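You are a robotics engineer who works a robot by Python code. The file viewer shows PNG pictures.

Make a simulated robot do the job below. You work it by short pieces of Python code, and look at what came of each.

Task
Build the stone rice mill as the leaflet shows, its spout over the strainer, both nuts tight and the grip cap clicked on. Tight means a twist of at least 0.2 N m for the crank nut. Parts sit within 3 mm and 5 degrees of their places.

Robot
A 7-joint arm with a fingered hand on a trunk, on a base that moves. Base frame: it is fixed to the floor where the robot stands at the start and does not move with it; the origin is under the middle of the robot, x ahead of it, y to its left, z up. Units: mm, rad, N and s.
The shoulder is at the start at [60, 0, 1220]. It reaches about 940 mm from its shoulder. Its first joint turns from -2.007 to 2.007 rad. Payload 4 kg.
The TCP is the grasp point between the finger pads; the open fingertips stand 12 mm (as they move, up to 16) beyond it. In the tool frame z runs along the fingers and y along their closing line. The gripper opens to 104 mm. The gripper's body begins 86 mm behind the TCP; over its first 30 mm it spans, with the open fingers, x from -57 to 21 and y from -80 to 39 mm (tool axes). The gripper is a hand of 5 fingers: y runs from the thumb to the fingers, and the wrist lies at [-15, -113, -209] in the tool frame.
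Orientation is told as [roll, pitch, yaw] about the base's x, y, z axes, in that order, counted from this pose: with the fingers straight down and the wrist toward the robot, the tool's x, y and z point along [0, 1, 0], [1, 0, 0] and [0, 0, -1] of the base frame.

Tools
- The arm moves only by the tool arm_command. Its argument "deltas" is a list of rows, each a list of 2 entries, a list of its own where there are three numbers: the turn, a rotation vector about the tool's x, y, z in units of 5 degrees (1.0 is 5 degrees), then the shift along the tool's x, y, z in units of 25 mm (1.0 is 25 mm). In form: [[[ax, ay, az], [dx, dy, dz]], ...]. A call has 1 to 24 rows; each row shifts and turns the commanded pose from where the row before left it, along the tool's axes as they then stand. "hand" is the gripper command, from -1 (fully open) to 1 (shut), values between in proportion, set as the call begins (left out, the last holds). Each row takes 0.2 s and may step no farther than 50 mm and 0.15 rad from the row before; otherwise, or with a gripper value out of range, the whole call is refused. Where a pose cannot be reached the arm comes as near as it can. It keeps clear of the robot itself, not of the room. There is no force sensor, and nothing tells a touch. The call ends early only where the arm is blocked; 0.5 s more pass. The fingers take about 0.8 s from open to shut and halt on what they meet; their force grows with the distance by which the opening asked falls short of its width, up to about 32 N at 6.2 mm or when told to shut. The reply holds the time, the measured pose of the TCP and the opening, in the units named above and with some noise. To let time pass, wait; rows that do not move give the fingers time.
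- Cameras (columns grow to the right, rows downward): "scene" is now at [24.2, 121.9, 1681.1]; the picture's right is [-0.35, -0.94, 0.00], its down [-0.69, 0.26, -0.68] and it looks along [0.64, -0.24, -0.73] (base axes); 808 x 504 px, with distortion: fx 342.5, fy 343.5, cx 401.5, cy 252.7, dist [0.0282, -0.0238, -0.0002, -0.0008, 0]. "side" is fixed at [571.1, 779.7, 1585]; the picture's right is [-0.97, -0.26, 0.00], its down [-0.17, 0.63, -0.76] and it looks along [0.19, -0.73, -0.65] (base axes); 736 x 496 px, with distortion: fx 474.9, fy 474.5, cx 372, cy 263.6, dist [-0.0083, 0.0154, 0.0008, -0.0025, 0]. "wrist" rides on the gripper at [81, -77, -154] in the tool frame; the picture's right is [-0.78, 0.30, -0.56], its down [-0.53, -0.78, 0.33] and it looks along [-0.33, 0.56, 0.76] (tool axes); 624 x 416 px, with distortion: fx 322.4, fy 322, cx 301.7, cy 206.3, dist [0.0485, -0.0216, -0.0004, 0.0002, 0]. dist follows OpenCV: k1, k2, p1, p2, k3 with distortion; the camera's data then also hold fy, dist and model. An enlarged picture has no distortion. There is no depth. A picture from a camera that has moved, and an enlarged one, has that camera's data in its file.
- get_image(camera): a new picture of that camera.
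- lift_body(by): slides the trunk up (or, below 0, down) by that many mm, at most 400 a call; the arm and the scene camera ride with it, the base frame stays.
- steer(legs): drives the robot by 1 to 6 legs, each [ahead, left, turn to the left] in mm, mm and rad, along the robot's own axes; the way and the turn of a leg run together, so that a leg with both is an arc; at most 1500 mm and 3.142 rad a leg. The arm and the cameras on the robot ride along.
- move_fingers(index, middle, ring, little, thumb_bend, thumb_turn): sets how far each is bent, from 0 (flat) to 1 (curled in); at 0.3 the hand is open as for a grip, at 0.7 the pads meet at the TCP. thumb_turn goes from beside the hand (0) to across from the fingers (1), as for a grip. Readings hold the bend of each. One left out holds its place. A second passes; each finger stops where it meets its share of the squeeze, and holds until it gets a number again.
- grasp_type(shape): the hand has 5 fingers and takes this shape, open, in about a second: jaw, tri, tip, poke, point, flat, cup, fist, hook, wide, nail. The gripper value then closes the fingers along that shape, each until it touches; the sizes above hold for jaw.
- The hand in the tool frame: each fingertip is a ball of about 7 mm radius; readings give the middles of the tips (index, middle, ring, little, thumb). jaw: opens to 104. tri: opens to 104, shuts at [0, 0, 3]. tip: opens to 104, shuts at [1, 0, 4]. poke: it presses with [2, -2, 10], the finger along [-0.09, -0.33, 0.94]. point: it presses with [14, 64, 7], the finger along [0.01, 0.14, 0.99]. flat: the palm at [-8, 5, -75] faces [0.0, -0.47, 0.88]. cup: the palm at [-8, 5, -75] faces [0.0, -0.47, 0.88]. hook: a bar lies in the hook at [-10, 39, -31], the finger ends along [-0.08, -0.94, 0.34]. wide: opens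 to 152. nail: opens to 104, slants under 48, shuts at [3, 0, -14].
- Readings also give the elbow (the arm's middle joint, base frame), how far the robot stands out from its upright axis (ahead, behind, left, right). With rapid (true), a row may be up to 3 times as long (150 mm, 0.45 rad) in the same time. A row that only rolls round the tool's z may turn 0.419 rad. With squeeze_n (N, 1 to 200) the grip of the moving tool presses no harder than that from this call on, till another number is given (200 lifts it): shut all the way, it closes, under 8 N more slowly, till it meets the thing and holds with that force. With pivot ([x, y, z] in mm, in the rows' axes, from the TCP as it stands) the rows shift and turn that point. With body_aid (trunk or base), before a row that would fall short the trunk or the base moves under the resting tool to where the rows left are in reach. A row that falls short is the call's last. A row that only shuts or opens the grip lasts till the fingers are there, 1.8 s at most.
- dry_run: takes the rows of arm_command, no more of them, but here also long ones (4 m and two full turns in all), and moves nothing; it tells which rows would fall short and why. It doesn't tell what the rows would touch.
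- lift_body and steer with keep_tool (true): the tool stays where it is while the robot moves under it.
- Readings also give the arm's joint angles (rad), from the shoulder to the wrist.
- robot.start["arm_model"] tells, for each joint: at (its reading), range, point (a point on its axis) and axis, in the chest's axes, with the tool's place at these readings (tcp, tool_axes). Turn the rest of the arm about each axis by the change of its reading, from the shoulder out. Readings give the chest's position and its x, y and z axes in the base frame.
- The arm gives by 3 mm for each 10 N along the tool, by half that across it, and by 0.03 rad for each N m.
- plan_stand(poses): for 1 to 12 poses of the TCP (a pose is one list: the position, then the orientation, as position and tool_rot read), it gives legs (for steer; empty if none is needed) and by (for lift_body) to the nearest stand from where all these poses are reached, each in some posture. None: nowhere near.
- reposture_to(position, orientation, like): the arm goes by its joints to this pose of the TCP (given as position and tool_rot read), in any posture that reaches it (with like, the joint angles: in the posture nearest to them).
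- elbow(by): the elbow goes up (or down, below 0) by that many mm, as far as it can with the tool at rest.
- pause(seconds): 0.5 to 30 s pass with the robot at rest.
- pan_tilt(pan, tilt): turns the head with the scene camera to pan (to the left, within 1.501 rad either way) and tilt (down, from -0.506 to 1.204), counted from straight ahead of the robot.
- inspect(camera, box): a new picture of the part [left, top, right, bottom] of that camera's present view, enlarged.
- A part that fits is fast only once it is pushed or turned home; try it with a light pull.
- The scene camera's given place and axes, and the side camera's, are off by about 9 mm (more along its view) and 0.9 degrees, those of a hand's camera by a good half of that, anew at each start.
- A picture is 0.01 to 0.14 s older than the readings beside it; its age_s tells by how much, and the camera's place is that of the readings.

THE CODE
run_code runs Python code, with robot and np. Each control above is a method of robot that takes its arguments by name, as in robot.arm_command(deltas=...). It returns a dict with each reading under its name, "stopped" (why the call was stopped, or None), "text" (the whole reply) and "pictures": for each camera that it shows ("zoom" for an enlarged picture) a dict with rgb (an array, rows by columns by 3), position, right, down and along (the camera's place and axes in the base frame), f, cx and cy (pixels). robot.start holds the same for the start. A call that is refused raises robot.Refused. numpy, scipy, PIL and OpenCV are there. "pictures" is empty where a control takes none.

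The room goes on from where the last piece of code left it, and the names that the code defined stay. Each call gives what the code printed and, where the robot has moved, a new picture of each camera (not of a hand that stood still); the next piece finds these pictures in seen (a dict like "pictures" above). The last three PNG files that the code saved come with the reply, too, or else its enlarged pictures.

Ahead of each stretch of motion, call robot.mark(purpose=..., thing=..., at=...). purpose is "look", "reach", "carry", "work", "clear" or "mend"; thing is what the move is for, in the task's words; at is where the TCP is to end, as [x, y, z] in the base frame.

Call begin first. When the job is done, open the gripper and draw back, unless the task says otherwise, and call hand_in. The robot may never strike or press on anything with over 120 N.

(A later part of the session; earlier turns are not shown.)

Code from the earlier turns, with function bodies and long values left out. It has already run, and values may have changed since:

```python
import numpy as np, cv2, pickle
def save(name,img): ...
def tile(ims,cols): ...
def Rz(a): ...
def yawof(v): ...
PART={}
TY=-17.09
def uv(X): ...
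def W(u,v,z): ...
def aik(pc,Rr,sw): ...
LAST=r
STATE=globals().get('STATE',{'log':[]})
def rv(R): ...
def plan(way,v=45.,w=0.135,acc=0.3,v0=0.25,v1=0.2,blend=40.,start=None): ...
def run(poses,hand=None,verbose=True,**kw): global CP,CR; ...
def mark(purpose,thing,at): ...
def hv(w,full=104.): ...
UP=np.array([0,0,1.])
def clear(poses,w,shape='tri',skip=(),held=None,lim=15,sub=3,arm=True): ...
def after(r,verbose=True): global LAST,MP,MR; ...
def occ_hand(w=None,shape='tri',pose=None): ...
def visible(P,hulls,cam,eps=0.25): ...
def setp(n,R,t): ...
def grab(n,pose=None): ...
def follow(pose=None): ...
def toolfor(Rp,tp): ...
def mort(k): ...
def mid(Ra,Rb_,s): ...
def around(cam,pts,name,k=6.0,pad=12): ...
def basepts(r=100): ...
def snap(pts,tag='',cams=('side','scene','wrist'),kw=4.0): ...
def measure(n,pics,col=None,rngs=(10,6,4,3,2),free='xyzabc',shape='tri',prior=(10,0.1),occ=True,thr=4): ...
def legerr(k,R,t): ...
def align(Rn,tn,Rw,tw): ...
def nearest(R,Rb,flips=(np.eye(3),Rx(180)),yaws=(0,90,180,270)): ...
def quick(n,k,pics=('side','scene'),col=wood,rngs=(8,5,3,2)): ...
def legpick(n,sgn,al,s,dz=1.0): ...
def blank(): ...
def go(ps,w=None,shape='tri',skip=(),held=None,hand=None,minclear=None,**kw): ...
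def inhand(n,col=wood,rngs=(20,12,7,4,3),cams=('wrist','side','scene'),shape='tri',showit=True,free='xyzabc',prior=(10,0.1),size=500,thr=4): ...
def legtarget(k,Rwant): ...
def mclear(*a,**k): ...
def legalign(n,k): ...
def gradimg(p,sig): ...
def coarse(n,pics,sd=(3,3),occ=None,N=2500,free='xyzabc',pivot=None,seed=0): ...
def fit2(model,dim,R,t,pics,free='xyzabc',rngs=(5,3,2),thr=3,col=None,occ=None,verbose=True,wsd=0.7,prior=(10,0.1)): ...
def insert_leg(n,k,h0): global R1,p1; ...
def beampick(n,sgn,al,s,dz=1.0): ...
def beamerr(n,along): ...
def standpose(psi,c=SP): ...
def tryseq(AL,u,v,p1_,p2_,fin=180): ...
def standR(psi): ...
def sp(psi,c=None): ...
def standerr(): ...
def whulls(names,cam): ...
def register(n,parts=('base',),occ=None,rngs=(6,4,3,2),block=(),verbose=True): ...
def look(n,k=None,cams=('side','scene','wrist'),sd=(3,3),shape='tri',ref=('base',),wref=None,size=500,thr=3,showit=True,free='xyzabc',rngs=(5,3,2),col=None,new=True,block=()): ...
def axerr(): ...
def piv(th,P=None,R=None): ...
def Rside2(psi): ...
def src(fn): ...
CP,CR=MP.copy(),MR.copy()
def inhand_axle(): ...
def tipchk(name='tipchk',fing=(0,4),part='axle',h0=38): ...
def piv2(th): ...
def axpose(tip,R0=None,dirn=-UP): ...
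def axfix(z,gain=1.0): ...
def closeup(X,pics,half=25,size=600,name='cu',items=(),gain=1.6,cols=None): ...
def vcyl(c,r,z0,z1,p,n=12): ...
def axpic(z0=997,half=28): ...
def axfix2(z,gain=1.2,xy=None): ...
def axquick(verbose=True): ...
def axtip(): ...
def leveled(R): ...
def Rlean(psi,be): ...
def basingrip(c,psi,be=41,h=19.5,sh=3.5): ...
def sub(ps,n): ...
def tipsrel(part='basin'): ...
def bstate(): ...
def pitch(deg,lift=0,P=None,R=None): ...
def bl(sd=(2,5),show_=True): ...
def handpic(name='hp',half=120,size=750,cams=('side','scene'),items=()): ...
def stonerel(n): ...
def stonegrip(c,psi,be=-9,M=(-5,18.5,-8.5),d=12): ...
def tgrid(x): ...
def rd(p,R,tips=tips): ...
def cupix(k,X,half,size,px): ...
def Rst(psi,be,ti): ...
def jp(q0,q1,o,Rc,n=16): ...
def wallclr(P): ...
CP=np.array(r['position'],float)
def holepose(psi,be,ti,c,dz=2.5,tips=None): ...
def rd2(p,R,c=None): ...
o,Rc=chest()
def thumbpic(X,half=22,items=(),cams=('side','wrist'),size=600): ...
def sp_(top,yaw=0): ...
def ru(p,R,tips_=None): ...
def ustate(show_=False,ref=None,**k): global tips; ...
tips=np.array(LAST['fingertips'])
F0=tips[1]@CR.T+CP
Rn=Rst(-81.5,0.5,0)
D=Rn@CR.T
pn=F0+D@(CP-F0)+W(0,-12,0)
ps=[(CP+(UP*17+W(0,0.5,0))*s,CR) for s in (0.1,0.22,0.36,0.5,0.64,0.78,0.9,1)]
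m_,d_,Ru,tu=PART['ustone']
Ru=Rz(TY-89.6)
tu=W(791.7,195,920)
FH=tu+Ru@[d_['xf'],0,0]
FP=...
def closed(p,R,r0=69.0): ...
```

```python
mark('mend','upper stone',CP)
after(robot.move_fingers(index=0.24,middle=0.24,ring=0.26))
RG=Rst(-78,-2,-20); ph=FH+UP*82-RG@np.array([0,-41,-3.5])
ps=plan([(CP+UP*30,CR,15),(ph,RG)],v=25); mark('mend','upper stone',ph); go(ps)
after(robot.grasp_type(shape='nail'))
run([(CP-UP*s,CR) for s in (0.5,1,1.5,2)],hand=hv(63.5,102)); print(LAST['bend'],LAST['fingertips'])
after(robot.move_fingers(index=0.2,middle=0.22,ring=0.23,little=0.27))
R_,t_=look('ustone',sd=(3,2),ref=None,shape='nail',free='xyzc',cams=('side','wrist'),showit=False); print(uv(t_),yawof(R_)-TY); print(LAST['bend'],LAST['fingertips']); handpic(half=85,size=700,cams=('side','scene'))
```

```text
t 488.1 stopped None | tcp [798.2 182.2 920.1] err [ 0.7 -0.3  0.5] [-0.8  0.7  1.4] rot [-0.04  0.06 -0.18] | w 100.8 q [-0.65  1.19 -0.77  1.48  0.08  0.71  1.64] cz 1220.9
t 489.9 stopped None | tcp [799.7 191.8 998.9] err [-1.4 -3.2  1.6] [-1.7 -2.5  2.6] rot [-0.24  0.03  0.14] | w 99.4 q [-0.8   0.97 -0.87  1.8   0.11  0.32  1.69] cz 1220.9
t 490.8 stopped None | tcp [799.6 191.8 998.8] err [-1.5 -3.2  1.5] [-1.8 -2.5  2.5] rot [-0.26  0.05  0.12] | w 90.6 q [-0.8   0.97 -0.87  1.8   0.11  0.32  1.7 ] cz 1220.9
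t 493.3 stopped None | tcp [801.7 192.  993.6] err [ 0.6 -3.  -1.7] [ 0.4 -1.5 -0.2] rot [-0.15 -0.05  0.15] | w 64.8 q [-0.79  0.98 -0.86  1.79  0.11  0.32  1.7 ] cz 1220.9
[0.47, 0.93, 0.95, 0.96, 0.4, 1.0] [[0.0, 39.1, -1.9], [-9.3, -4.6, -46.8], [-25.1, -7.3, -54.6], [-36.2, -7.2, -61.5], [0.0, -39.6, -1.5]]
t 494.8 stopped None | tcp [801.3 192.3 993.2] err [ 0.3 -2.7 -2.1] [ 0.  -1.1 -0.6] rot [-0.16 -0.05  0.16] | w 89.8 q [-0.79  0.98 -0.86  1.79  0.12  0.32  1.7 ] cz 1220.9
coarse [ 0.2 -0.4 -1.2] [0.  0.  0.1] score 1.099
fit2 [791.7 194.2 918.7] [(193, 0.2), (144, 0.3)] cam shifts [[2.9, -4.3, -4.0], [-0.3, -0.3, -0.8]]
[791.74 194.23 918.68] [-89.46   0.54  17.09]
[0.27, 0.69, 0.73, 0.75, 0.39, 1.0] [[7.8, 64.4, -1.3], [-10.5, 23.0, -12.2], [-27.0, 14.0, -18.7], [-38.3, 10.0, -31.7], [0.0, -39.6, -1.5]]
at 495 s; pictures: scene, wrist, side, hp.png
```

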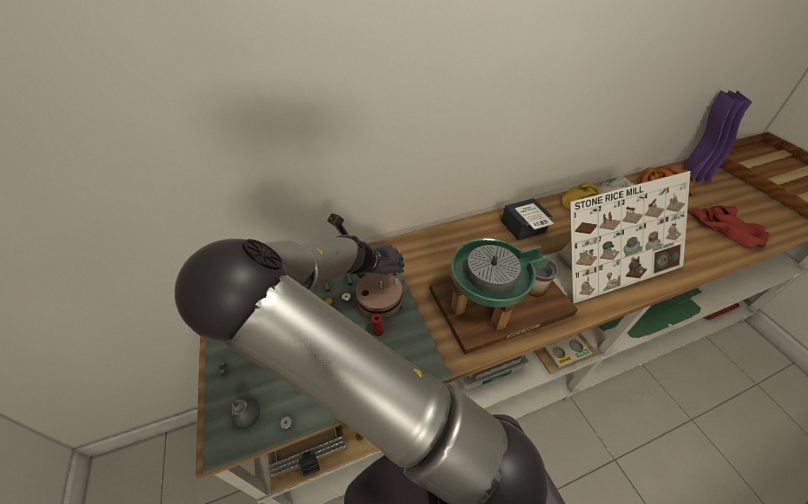

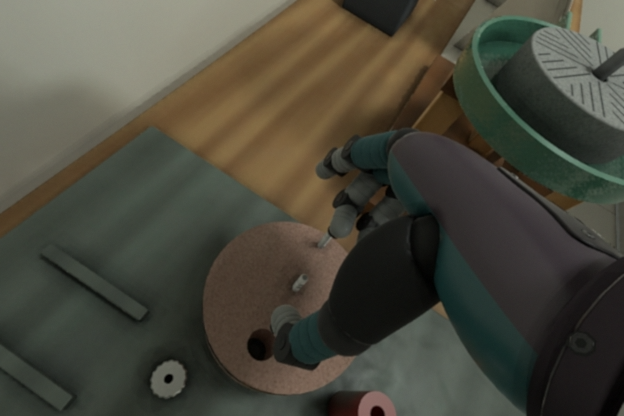

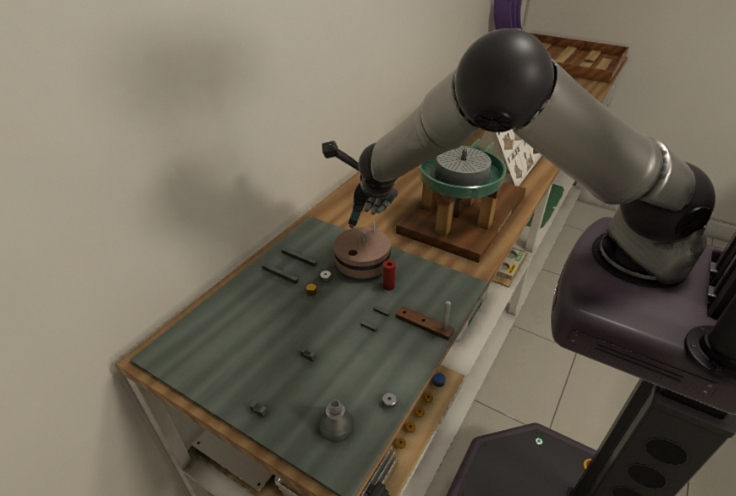

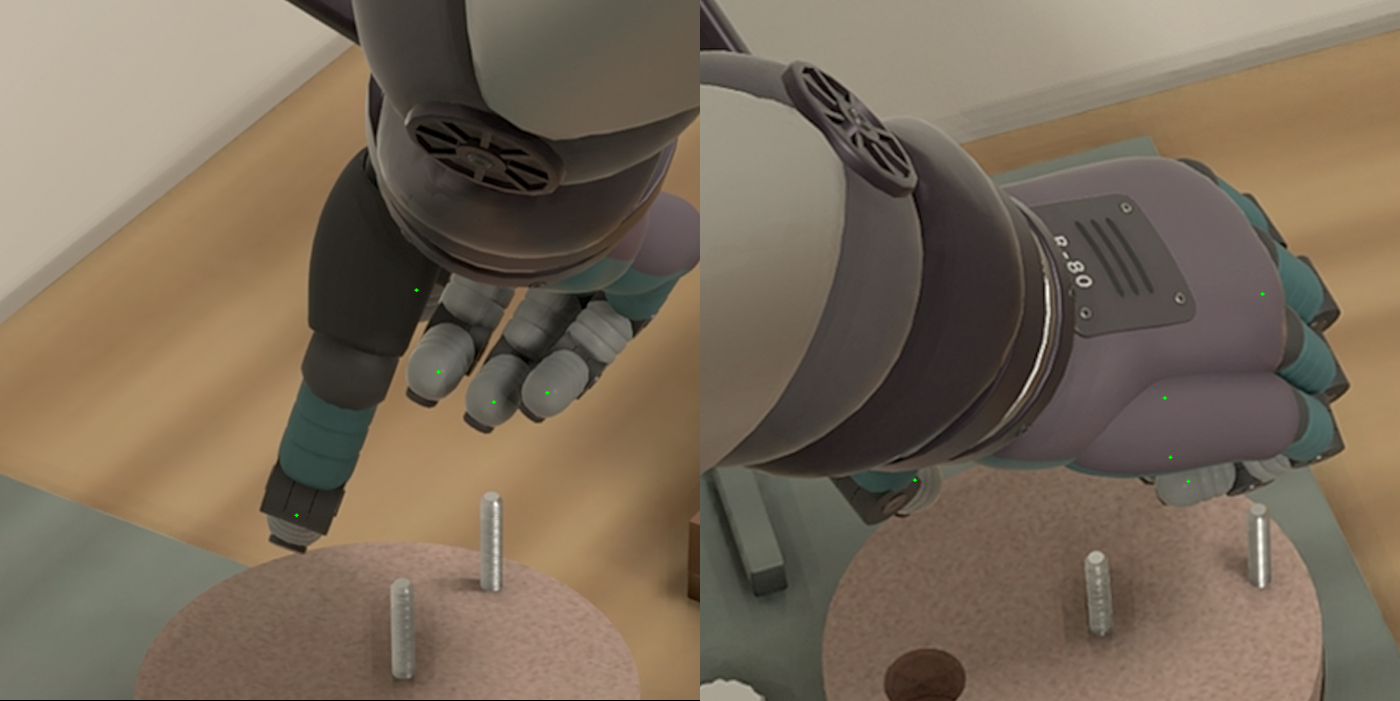

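```python
import inspect as _i, time
import os
import re
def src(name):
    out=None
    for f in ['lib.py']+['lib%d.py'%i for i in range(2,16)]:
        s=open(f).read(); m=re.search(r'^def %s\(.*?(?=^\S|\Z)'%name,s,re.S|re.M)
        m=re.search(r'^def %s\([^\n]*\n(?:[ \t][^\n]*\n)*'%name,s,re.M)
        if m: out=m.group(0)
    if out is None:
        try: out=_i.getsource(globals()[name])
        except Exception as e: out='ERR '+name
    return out
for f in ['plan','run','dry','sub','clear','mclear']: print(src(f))
```

```text
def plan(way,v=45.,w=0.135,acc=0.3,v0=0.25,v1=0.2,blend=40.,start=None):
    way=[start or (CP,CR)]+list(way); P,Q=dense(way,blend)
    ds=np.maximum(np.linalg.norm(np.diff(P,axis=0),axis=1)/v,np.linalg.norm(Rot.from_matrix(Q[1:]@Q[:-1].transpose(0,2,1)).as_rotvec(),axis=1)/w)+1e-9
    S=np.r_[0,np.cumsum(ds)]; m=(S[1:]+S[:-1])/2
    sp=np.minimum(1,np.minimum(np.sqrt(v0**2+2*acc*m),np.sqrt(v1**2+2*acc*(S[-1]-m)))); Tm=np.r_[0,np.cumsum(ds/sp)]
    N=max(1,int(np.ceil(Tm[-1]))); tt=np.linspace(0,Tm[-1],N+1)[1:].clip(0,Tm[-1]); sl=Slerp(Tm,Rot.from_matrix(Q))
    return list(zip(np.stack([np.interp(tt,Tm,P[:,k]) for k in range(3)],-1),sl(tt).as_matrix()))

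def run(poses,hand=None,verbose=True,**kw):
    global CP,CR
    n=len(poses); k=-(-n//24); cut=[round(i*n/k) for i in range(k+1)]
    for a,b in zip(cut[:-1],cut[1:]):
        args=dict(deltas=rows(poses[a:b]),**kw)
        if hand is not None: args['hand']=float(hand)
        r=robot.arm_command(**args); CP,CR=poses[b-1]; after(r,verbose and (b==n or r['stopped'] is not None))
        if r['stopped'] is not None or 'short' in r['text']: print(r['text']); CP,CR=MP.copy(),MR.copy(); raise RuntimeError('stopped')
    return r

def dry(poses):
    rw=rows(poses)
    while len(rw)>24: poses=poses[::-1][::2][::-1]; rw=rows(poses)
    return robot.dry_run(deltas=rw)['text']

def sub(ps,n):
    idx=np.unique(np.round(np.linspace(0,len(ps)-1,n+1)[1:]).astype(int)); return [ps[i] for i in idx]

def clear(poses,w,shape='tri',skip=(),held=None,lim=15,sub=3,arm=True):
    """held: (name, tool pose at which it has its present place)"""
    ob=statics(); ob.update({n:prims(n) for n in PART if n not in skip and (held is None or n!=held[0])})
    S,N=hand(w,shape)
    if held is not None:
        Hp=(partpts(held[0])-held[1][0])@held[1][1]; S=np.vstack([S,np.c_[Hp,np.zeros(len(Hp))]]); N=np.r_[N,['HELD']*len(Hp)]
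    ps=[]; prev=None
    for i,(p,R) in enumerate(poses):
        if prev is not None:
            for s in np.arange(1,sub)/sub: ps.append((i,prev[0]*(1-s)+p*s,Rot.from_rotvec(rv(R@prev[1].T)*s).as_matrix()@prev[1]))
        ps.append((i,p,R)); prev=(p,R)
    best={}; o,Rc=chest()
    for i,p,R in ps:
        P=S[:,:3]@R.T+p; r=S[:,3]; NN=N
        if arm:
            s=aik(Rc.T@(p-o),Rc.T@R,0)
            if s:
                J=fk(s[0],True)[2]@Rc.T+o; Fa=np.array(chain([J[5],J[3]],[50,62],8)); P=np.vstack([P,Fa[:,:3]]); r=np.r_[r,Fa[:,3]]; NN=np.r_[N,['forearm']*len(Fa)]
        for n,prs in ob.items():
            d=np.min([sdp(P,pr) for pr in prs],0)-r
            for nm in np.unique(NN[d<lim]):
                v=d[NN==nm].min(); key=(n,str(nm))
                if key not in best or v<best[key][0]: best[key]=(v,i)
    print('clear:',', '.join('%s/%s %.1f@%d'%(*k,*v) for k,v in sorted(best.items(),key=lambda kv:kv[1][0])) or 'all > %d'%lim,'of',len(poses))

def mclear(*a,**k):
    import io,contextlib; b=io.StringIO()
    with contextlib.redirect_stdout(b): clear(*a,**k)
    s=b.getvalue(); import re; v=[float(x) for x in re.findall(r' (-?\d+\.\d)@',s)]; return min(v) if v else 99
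at 495 s; pictures: none, as the robot has not moved
```

```python
ims=[robot.get_image(camera=c)['pictures'][c]['rgb'] for c in('side','scene','wrist')]
save('all',tile(ims,2))
R_,t_=ustate(True)
print(PART['ustone'][1])
handpic(half=110,size=700,cams=('side','scene'))
```

```text
coarse [0.2 0.4 0.1] [-0.4 -0.2  0. ] score 1.087
fit2 [791.7 194.2 918.7] [(187, 0.19), (150, 0.28)] cam shifts [[3.1, -4.6, -4.3], [-0.3, -0.3, -0.8]]
top [791.7 194.2 918.7] lean [ 0.1 -0. ] yaw -89.5 [[70.1, -76.4, 24.6], [27.6, -81.7, 0.8], [29.2, -82.4, -40.1], [40.6, -90.8, -57.7], [36.7, -77.2, 178.5]]
{'h': np.float64(49.25792986013823), 'r': np.float64(64.51597805960752), 'rf': np.float64(10.37228737253208), 'xf': np.float64(-39.69982942258143), 'x1': np.float64(8.31682404936896), 'x2': np.float64(51.99610123658529), 'hs': 30, 'rs': 3}
at 495 s; pictures: all.png, c625947.png, hp.png
```

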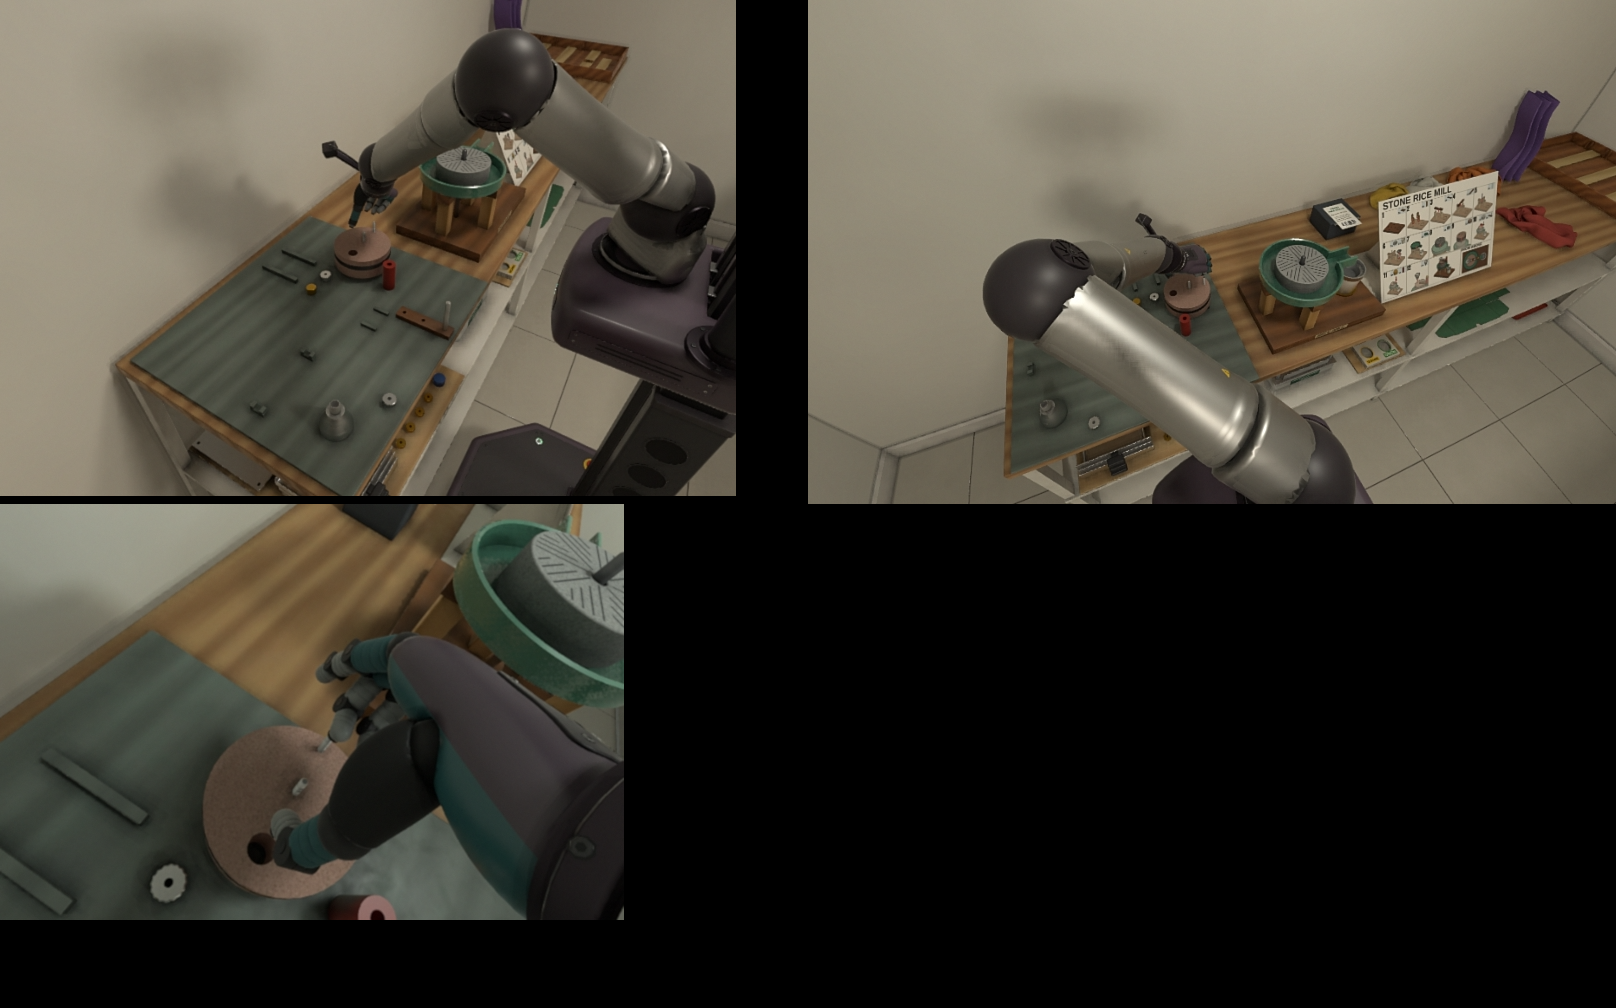

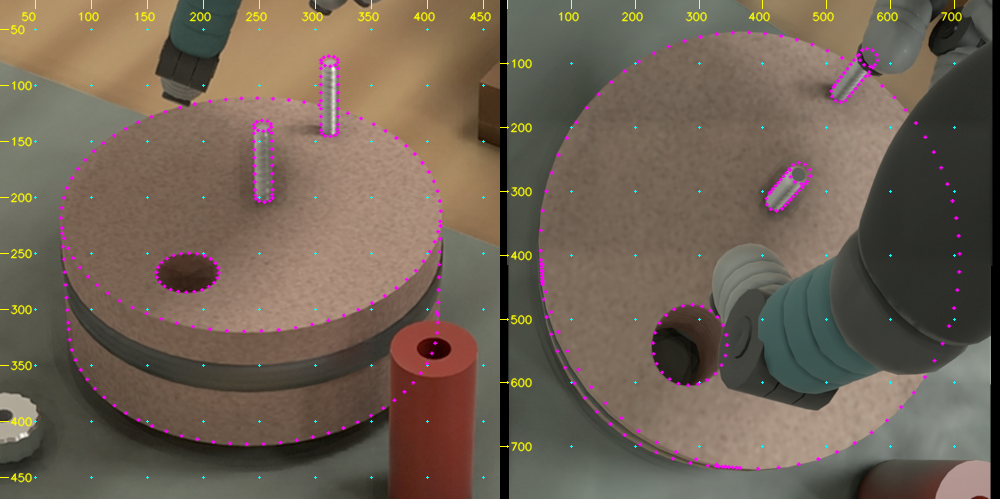

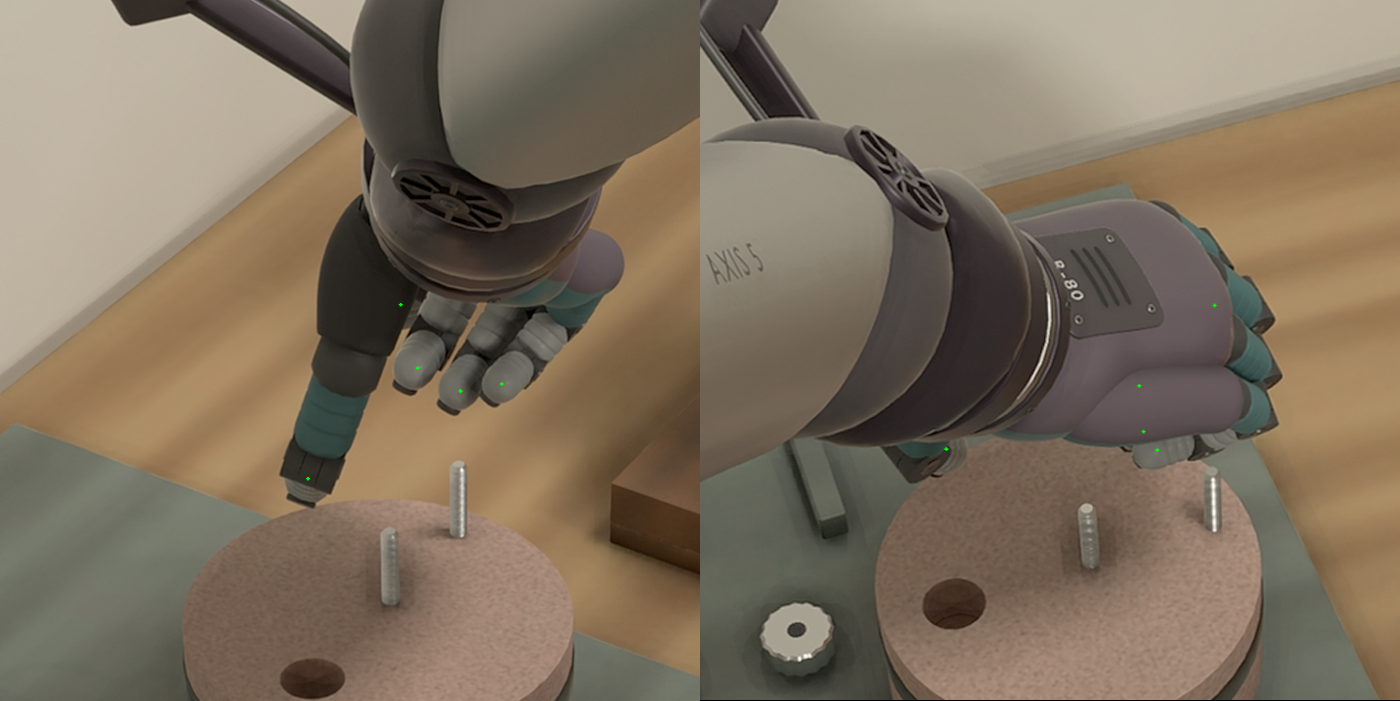

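```python
m_,d_,Ru,tu=PART['ustone']; tu=tu.copy(); tu[2]=919.5; setp('ustone',leveled(Ru),tu); m_,d_,Ru,tu=PART['ustone']
FH=tu+Ru@[d_['xf'],0,0]
thumb=np.array(LAST['fingertips'])[4]
print(uv(FH),thumb, np.degrees(rv(CR@RG.T)))
pG=FH+Ru[:,0]*2.8-UP*7-RG@thumb
print('pG',uv(pG).round(1)); print(closed(pG,RG))
op=np.array([[7,71,-2.7],[-11.5,70,1.5],[-29.5,68,-3],[-45,61,-21],thumb])
print(ru(pG,RG,op))
for n in PART: print(n,uv(PART[n][3]).round(1))
```

```text
[791.37 233.91 919.5 ] [  0.  -39.6  -1.5] [ 0. -0. -0.]
pG [800.1 192.6 909.7]
[[ 64.1   9.6  23.5]
 [ 65.9  18.4   9.7]
 [ 63.   20.9  -5.7]
 [ 52.2   9.7 -24.8]]
[[75.7, 7.3, 21.7], [73.2, 17.6, 9.5], [74.1, 19.4, -4.9], [76.7, 7.6, -21.4], [36.9, 7.0, 180.0]]
beamN [673.7 -75.2 985.2]
beamF [673.3 -74.7 985. ]
axle [673.5 -75.  965.8]
lstone [ 672.9  -75.8 1043.9]
ustone [791.7 194.2 919.5]
cup [ 673.5 -246.4  880.6]
strainer [ 673.7 -245.7  962.7]
basin [674.9 -76.7 996.5]
crank [625.9 290.4 870.1]
grip [700.1 228.7 924.3]
nutA [835.1 282.7 872.3]
nutB [546.1 488.9 872.9]
cap [836.4 334.9 873.1]
funnel [599.7 574.  906.5]
base [673.8 -75.4 878.5]
leg_near [ 673.8 -154.5  925.9]
leg_mid [753.5 -75.5 925.9]
leg_left [673.9   5.  925.9]
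leg_far [594.1 -75.4 925.9]
at 495 s; pictures: none, as the robot has not moved
```

```python
mark('reach','upper stone',pG)
p1=pG+UP*69
ps=[(CP+(p1-CP)*s,RG) for s in np.linspace(0,1,13)[1:]]
r=go(ps)
print(LAST['fingertips'],LAST['bend'])
tips=np.array(LAST['fingertips']); print(ru(MP,MR))
```

```text
t 497.9 stopped None | tcp [799.  190.9 978.7] err [-1.1 -1.6 -0. ] [-0.7  0.1  0.1] rot [-0.21 -0.01  0.17] | w 96.7 q [-0.78  1.01 -0.85  1.79  0.13  0.28  1.71] cz 1220.9
[[7.7, 71.5, -2.8], [-11.3, 72.2, 3.2], [-28.8, 70.0, -2.8], [-43.8, 56.4, -18.8], [0.0, -39.6, -1.5]] [0.2, 0.22, 0.23, 0.32, 0.37, 0.99]
[[77.4, -62.2, 21.0], [76.8, -50.1, 9.3], [77.6, -49.8, -4.6], [73.8, -60.1, -22.3], [35.3, -61.8, -177.9]]
at 498 s; pictures: scene, wrist, side
```

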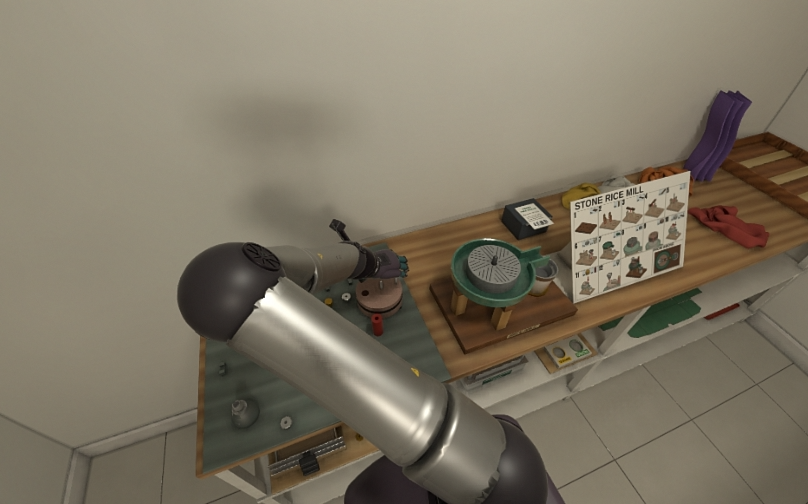

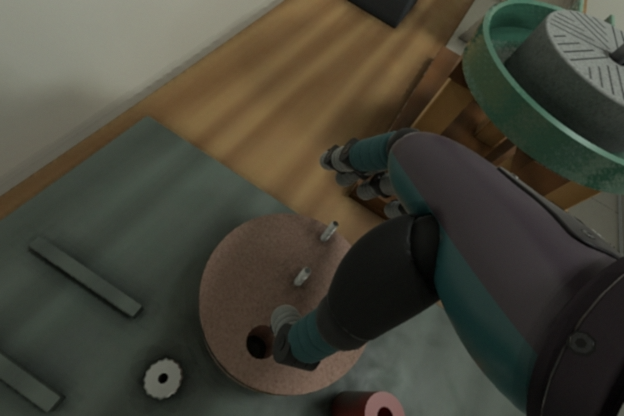

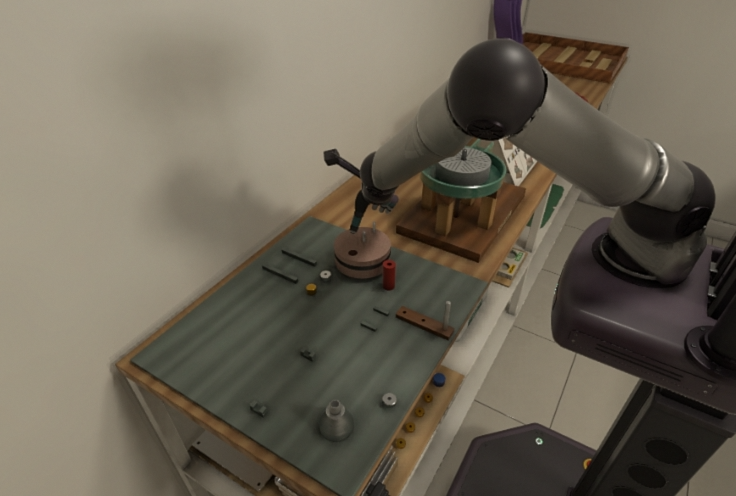

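```python
e=MP-CP; e[2]=0
p2=pG+UP*19-0.6*e
go(plan([(p2,RG)],v=20,acc=.2))
tips=np.array(LAST['fingertips']); print(LAST['fingertips']); print(ru(MP,MR))
T=MR@tips[4]+MP; print('thumb rel hole',(Ru.T@(T-FH)).round(1))
thumbpic(FH+UP*8,24,items=['ustone'])
```

```text
t 499.6 stopped None | tcp [799.  193.1 930.9] err [-1.8 -0.4  2.2] [-0.7  0.1  1.8] rot [-0.21  0.02  0.08] | w 96.9 q [-0.76  1.13 -0.8   1.76  0.17  0.22  1.74] cz 1220.9
[[7.7, 71.5, -2.8], [-11.3, 72.2, 3.2], [-28.8, 70.0, -2.8], [-44.4, 59.1, -20.5], [0.0, -39.6, -1.5]]
[[75.4, -14.4, 21.5], [74.6, -2.2, 9.4], [75.4, -2.0, -4.8], [74.7, -13.6, -22.6], [37.5, -14.0, -178.1]]
thumb rel hole [ 2.3 -1.2 14. ]
at 500 s; pictures: scene, wrist, side, tp.png
```

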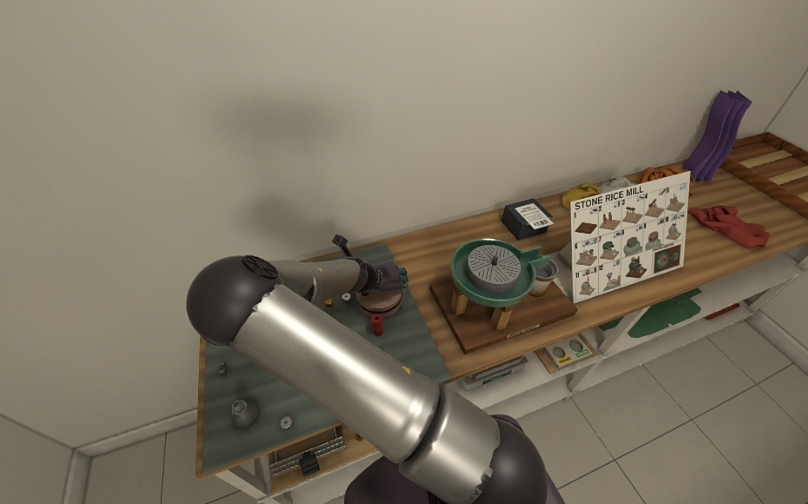

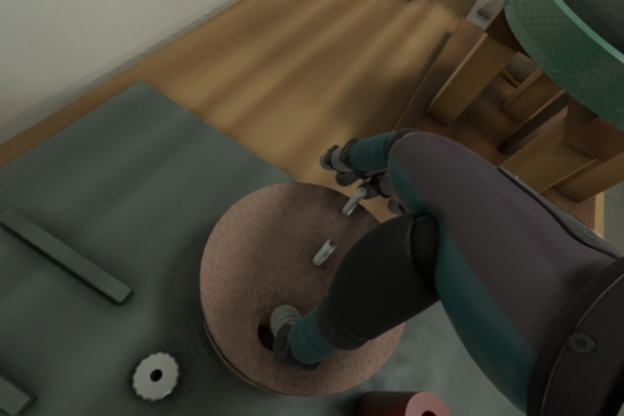

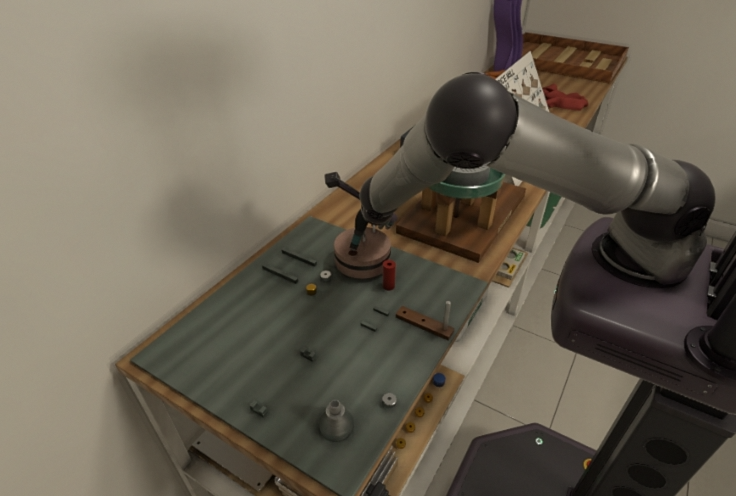

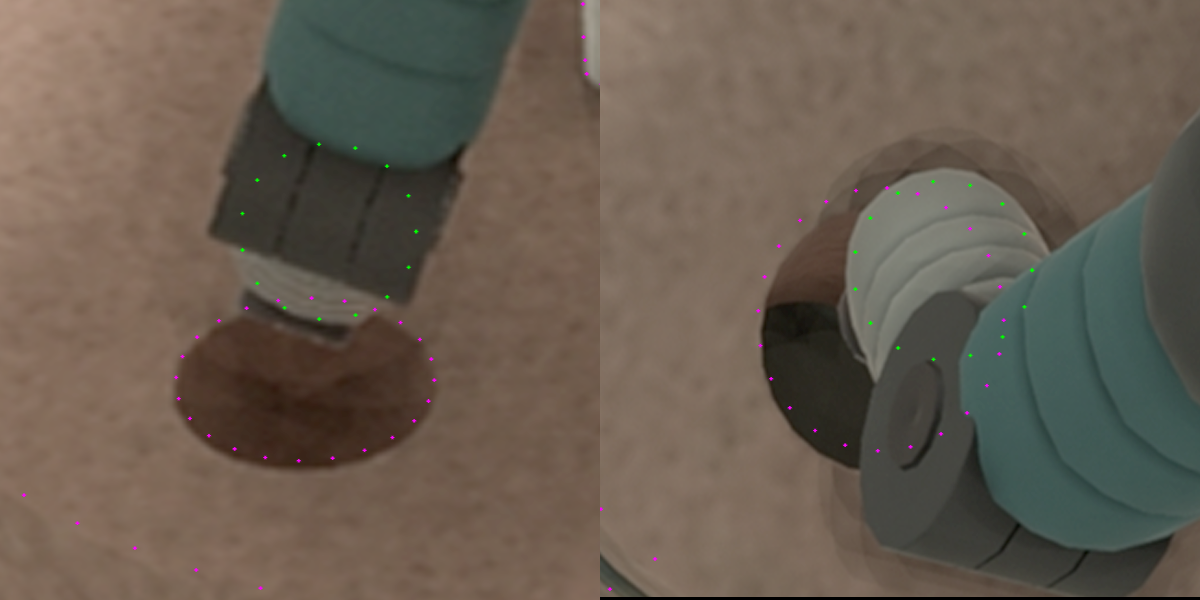

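```python
p3=CP+Ru[:,1]*1.2+Ru[:,0]*0.6; p4=p3.copy(); p4[2]=pG[2]-1.0
go(plan([(p3-UP*4,RG,3),(p4,RG)],v=6,acc=.3,v0=.5,v1=.4))
tips=np.array(LAST['fingertips']); print(LAST['fingertips']); 
R_,t_=ustate()
T=MR@tips[4]+MP; print('thumb rel hole',(Ru.T@(T-FH)).round(1))
thumbpic(FH+UP*8,24,items=['ustone'])
```

```text
t 501.3 stopped None | tcp [801.2 191.5 910.1] err [-0.8 -1.5  1.4] [-0.5 -0.9  1.1] rot [-0.08 -0.04  0.09] | w 97.5 q [-0.74  1.18 -0.78  1.74  0.19  0.2   1.75] cz 1220.9
[[7.7, 71.5, -2.8], [-11.3, 72.2, 3.2], [-28.8, 70.0, -2.8], [-44.4, 59.1, -20.5], [0.5, -40.6, -1.7]]
coarse [-0.1  0.4 -0.5] [-0.1 -0.3  0.2] score 1.082
fit2 [791.5 194.3 918.8] [(102, 0.23), (134, 0.25)] cam shifts [[2.4, -3.6, -3.3], [-0.2, -0.3, -1.4]]
top [791.5 194.3 918.8] lean [-0.  -0.2] yaw -89.6 [[77.9, 5.6, 22.9], [76.8, 17.7, 11.2], [77.0, 18.0, -2.7], [75.4, 6.4, -20.2], [36.8, 5.7, 177.8]]
thumb rel hole [ 2.8  1.2 -6.3]
at 501 s; pictures: scene, wrist, side, tp.png
```

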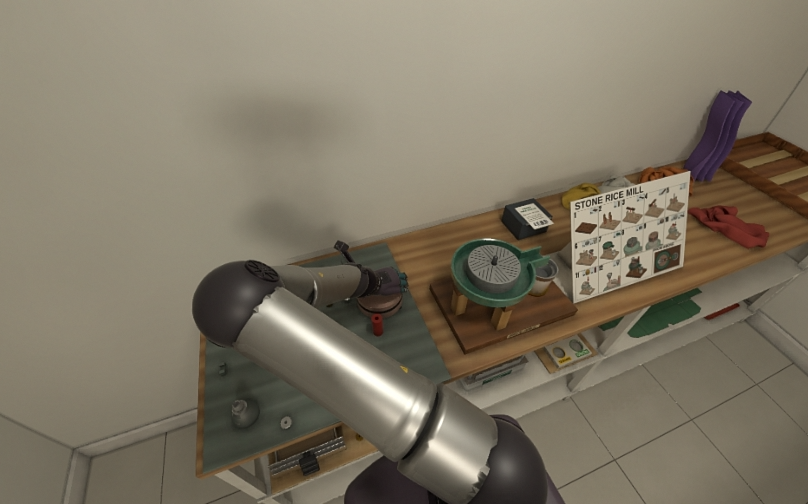

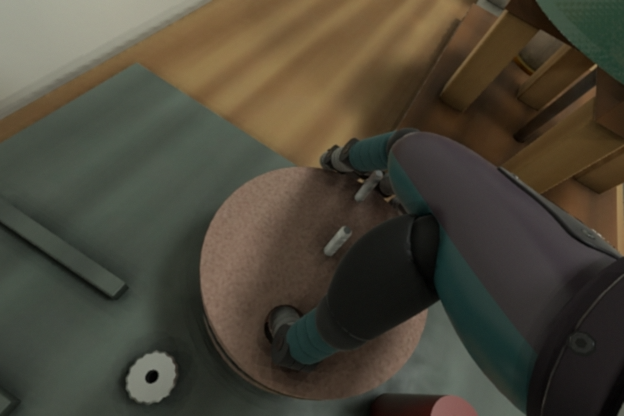

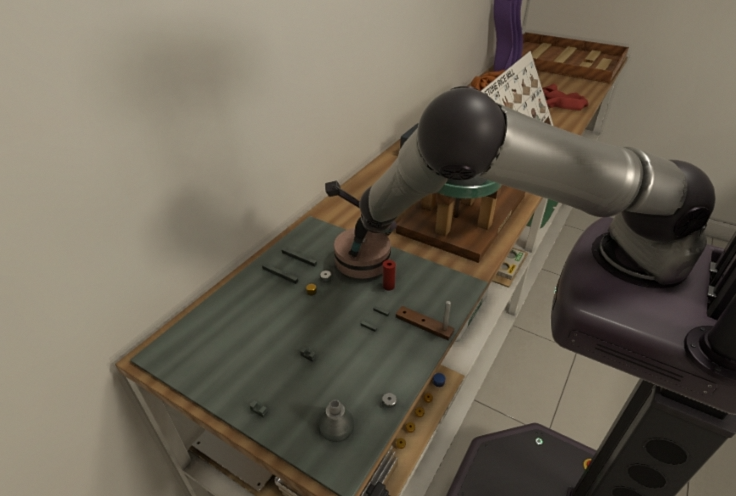

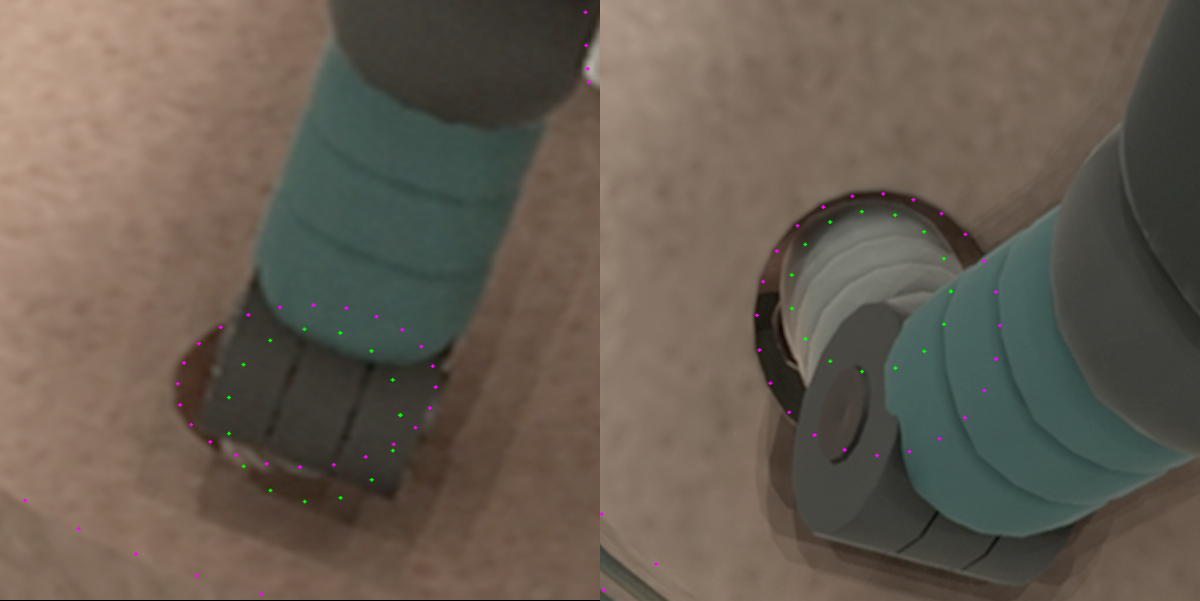

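```python
run([(CP+Ru[:,0]*1.5-UP*0.3,RG),(CP+Ru[:,0]*3-UP*0.6,RG)])
print(LAST['fingertips'])
r=after(robot.move_fingers(index=.47,middle=.47,ring=.5,little=.6))
print(LAST['fingertips'],LAST['bend'])
r=after(robot.pause(seconds=0.8))
print(LAST['fingertips'],LAST['bend'])
R_,t_=ustate()
thumbpic(PART['ustone'][3]+PART['ustone'][2]@[-39.7,0,8],24,items=['ustone'])
```

```text
t 501.9 stopped None | tcp [800.4 190.5 910.2] err [-1.6  0.6  2.1] [-1.7  1.9  0.7] rot [-0.08  0.04 -0.  ] | w 98.2 q [-0.74  1.18 -0.78  1.74  0.19  0.19  1.75] cz 1220.9
[[7.7, 71.5, -2.8], [-11.3, 72.2, 3.2], [-28.8, 70.0, -2.8], [-44.4, 59.1, -20.5], [1.1, -41.6, -1.8]]
t 503.3 stopped None | tcp [798.8 183.8 912.4] err [-3.3 -6.1  4.3] [-3.8 -4.8  4.2] rot [-1.31 -0.09  0.13] | w 91.6 q [-0.75  1.19 -0.8   1.74  0.18  0.19  1.76] cz 1221.6
[[5.9, 53.4, 4.7], [-12.1, 48.9, 7.5], [-28.8, 45.0, 2.8], [-50.6, 29.5, -9.9], [6.3, -52.3, -1.9]] [0.33, 0.37, 0.4, 0.52, 0.38, 0.96]
t 504.1 stopped None | tcp [798.8 183.6 912.5] err [-3.2 -6.4  4.4] [-3.7 -5.   4.3] rot [-1.31 -0.15  0.08] | w 91.9 q [-0.75  1.19 -0.8   1.75  0.18  0.19  1.76] cz 1221.6
[[5.9, 53.4, 4.7], [-11.6, 48.7, 7.0], [-28.8, 45.0, 2.8], [-50.6, 29.5, -9.9], [5.9, -54.3, -0.7]] [0.33, 0.37, 0.41, 0.52, 0.38, 0.96]
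coarse [-1.4  9.1  0.8] [-0.3 -0.2 -2.8] score 0.962
fit2 [789.9 203.2 919.6] [(127, 0.27), (129, 0.26)] cam shifts [[2.2, -3.3, -3.0], [-0.2, -0.2, -1.3]]
top [789.9 203.2 919.6] lean [0.1 0.1] yaw -92.6 [[75.4, 10.2, 23.7], [69.7, 18.3, 11.5], [69.3, 20.1, -3.4], [68.5, 15.4, -27.8], [34.7, 3.8, 178.0]]
at 504 s; pictures: scene, wrist, side, tp.png
```

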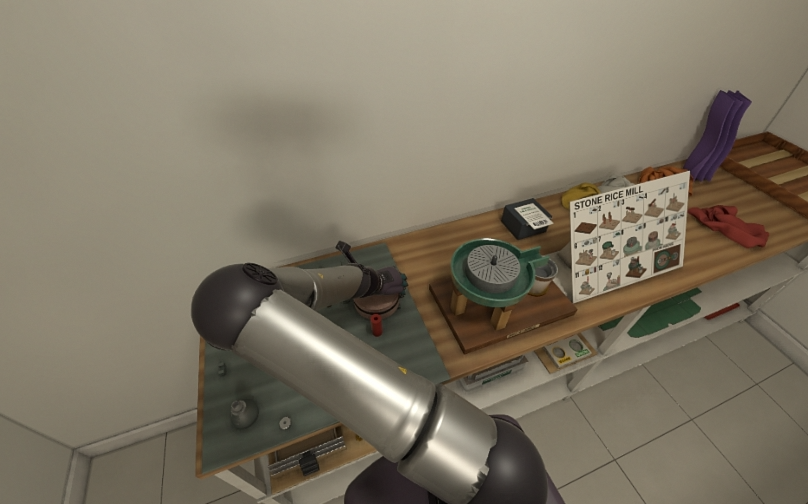

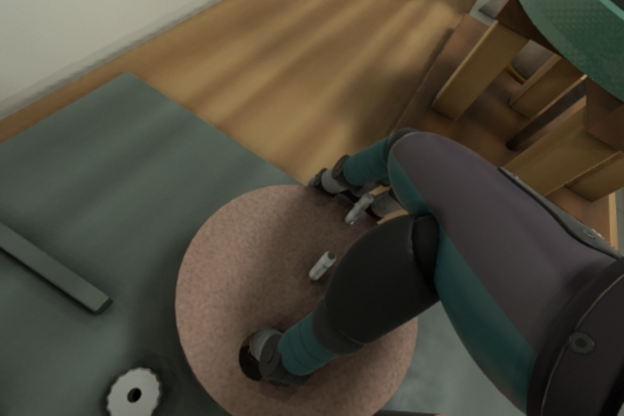

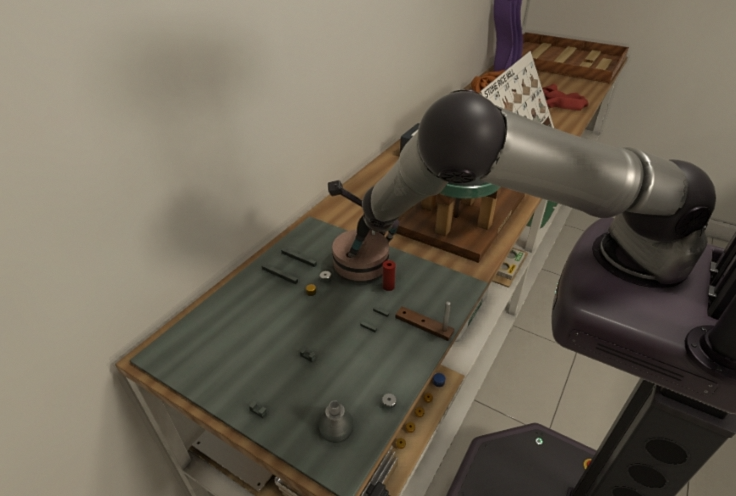

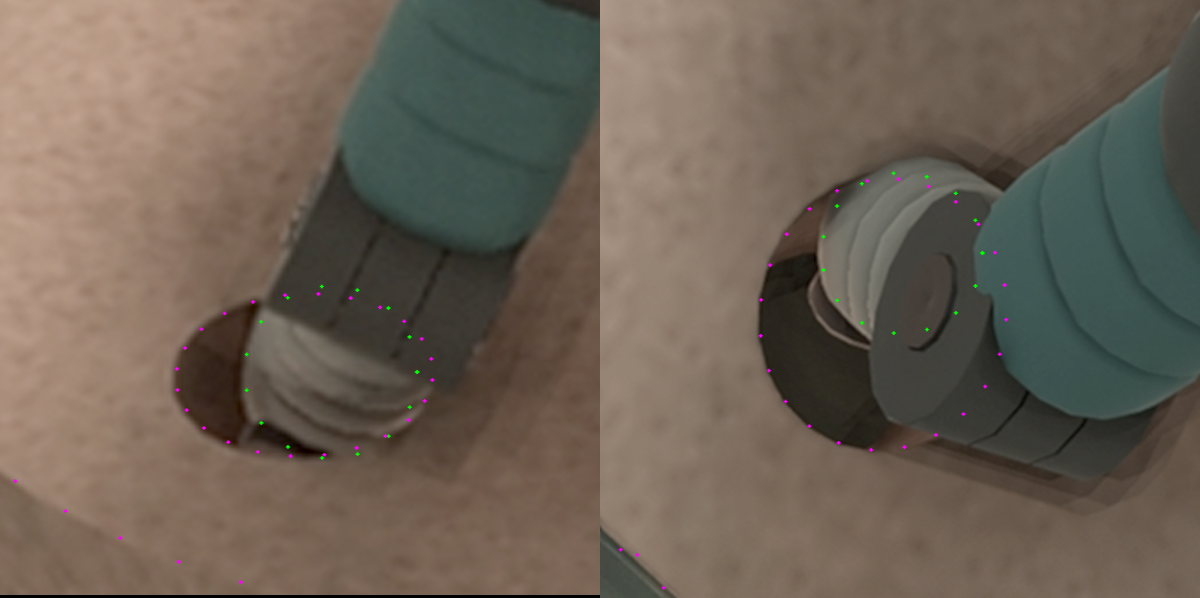

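```python
T=np.array(LAST['fingertips'])@MR.T+MP
thumbpic(T[:2].mean(0)+UP*15,45,items=['ustone'],cams=('side','wrist','scene'),size=620)
```

```text
at 504 s; pictures: tp.png
```

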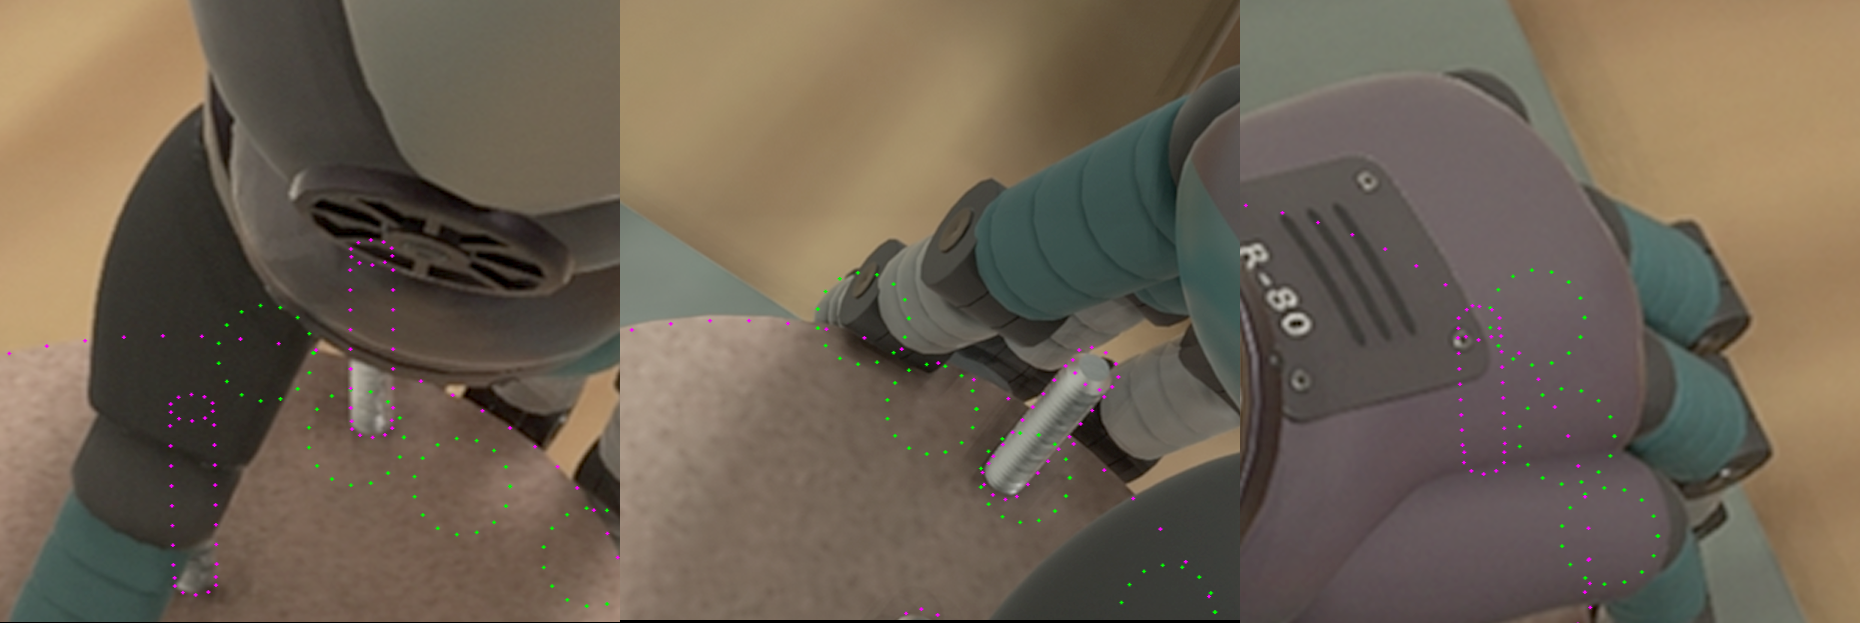

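```python
e=MP-CP; e[2]=0
pA=CP+0.8*e
run([(CP+(pA-CP)*s-UP*6*s,RG) for s in (0.33,0.66,1,1)])
print(LAST['fingertips'])
R_,t_=ustate()
```

```text
t 505.0 stopped None | tcp [798.6 181.5 910.7] err [-0.9 -3.3  8.5] [-0.8 -1.3  8.5] rot [-1.37 -0.45  0.29] | w 92.4 q [-0.74  1.2  -0.8   1.75  0.19  0.17  1.75] cz 1221.6
[[6.3, 53.2, 4.7], [-12.1, 47.2, 7.6], [-29.3, 41.7, 3.0], [-48.6, 28.6, -10.4], [6.5, -55.4, -0.8]]
coarse [ 0.2 -0.5 -0.3] [-0.3 -0.3 -0. ] score 1.034
fit2 [790.1 202.7 919.2] [(123, 0.24), (142, 0.23)] cam shifts [[2.2, -3.4, -3.1], [-0.0, 0.0, -0.8]]
top [790.1 202.7 919.2] lean [0.  0.1] yaw -92.6 [[76.5, 11.4, 23.4], [69.7, 20.4, 10.9], [67.9, 22.0, -4.6], [68.3, 15.9, -26.8], [34.3, 5.0, 178.6]]
at 505 s; pictures: scene, wrist, side, 3598_zoom.png, 3599_zoom.png, 3600_zoom.png
```

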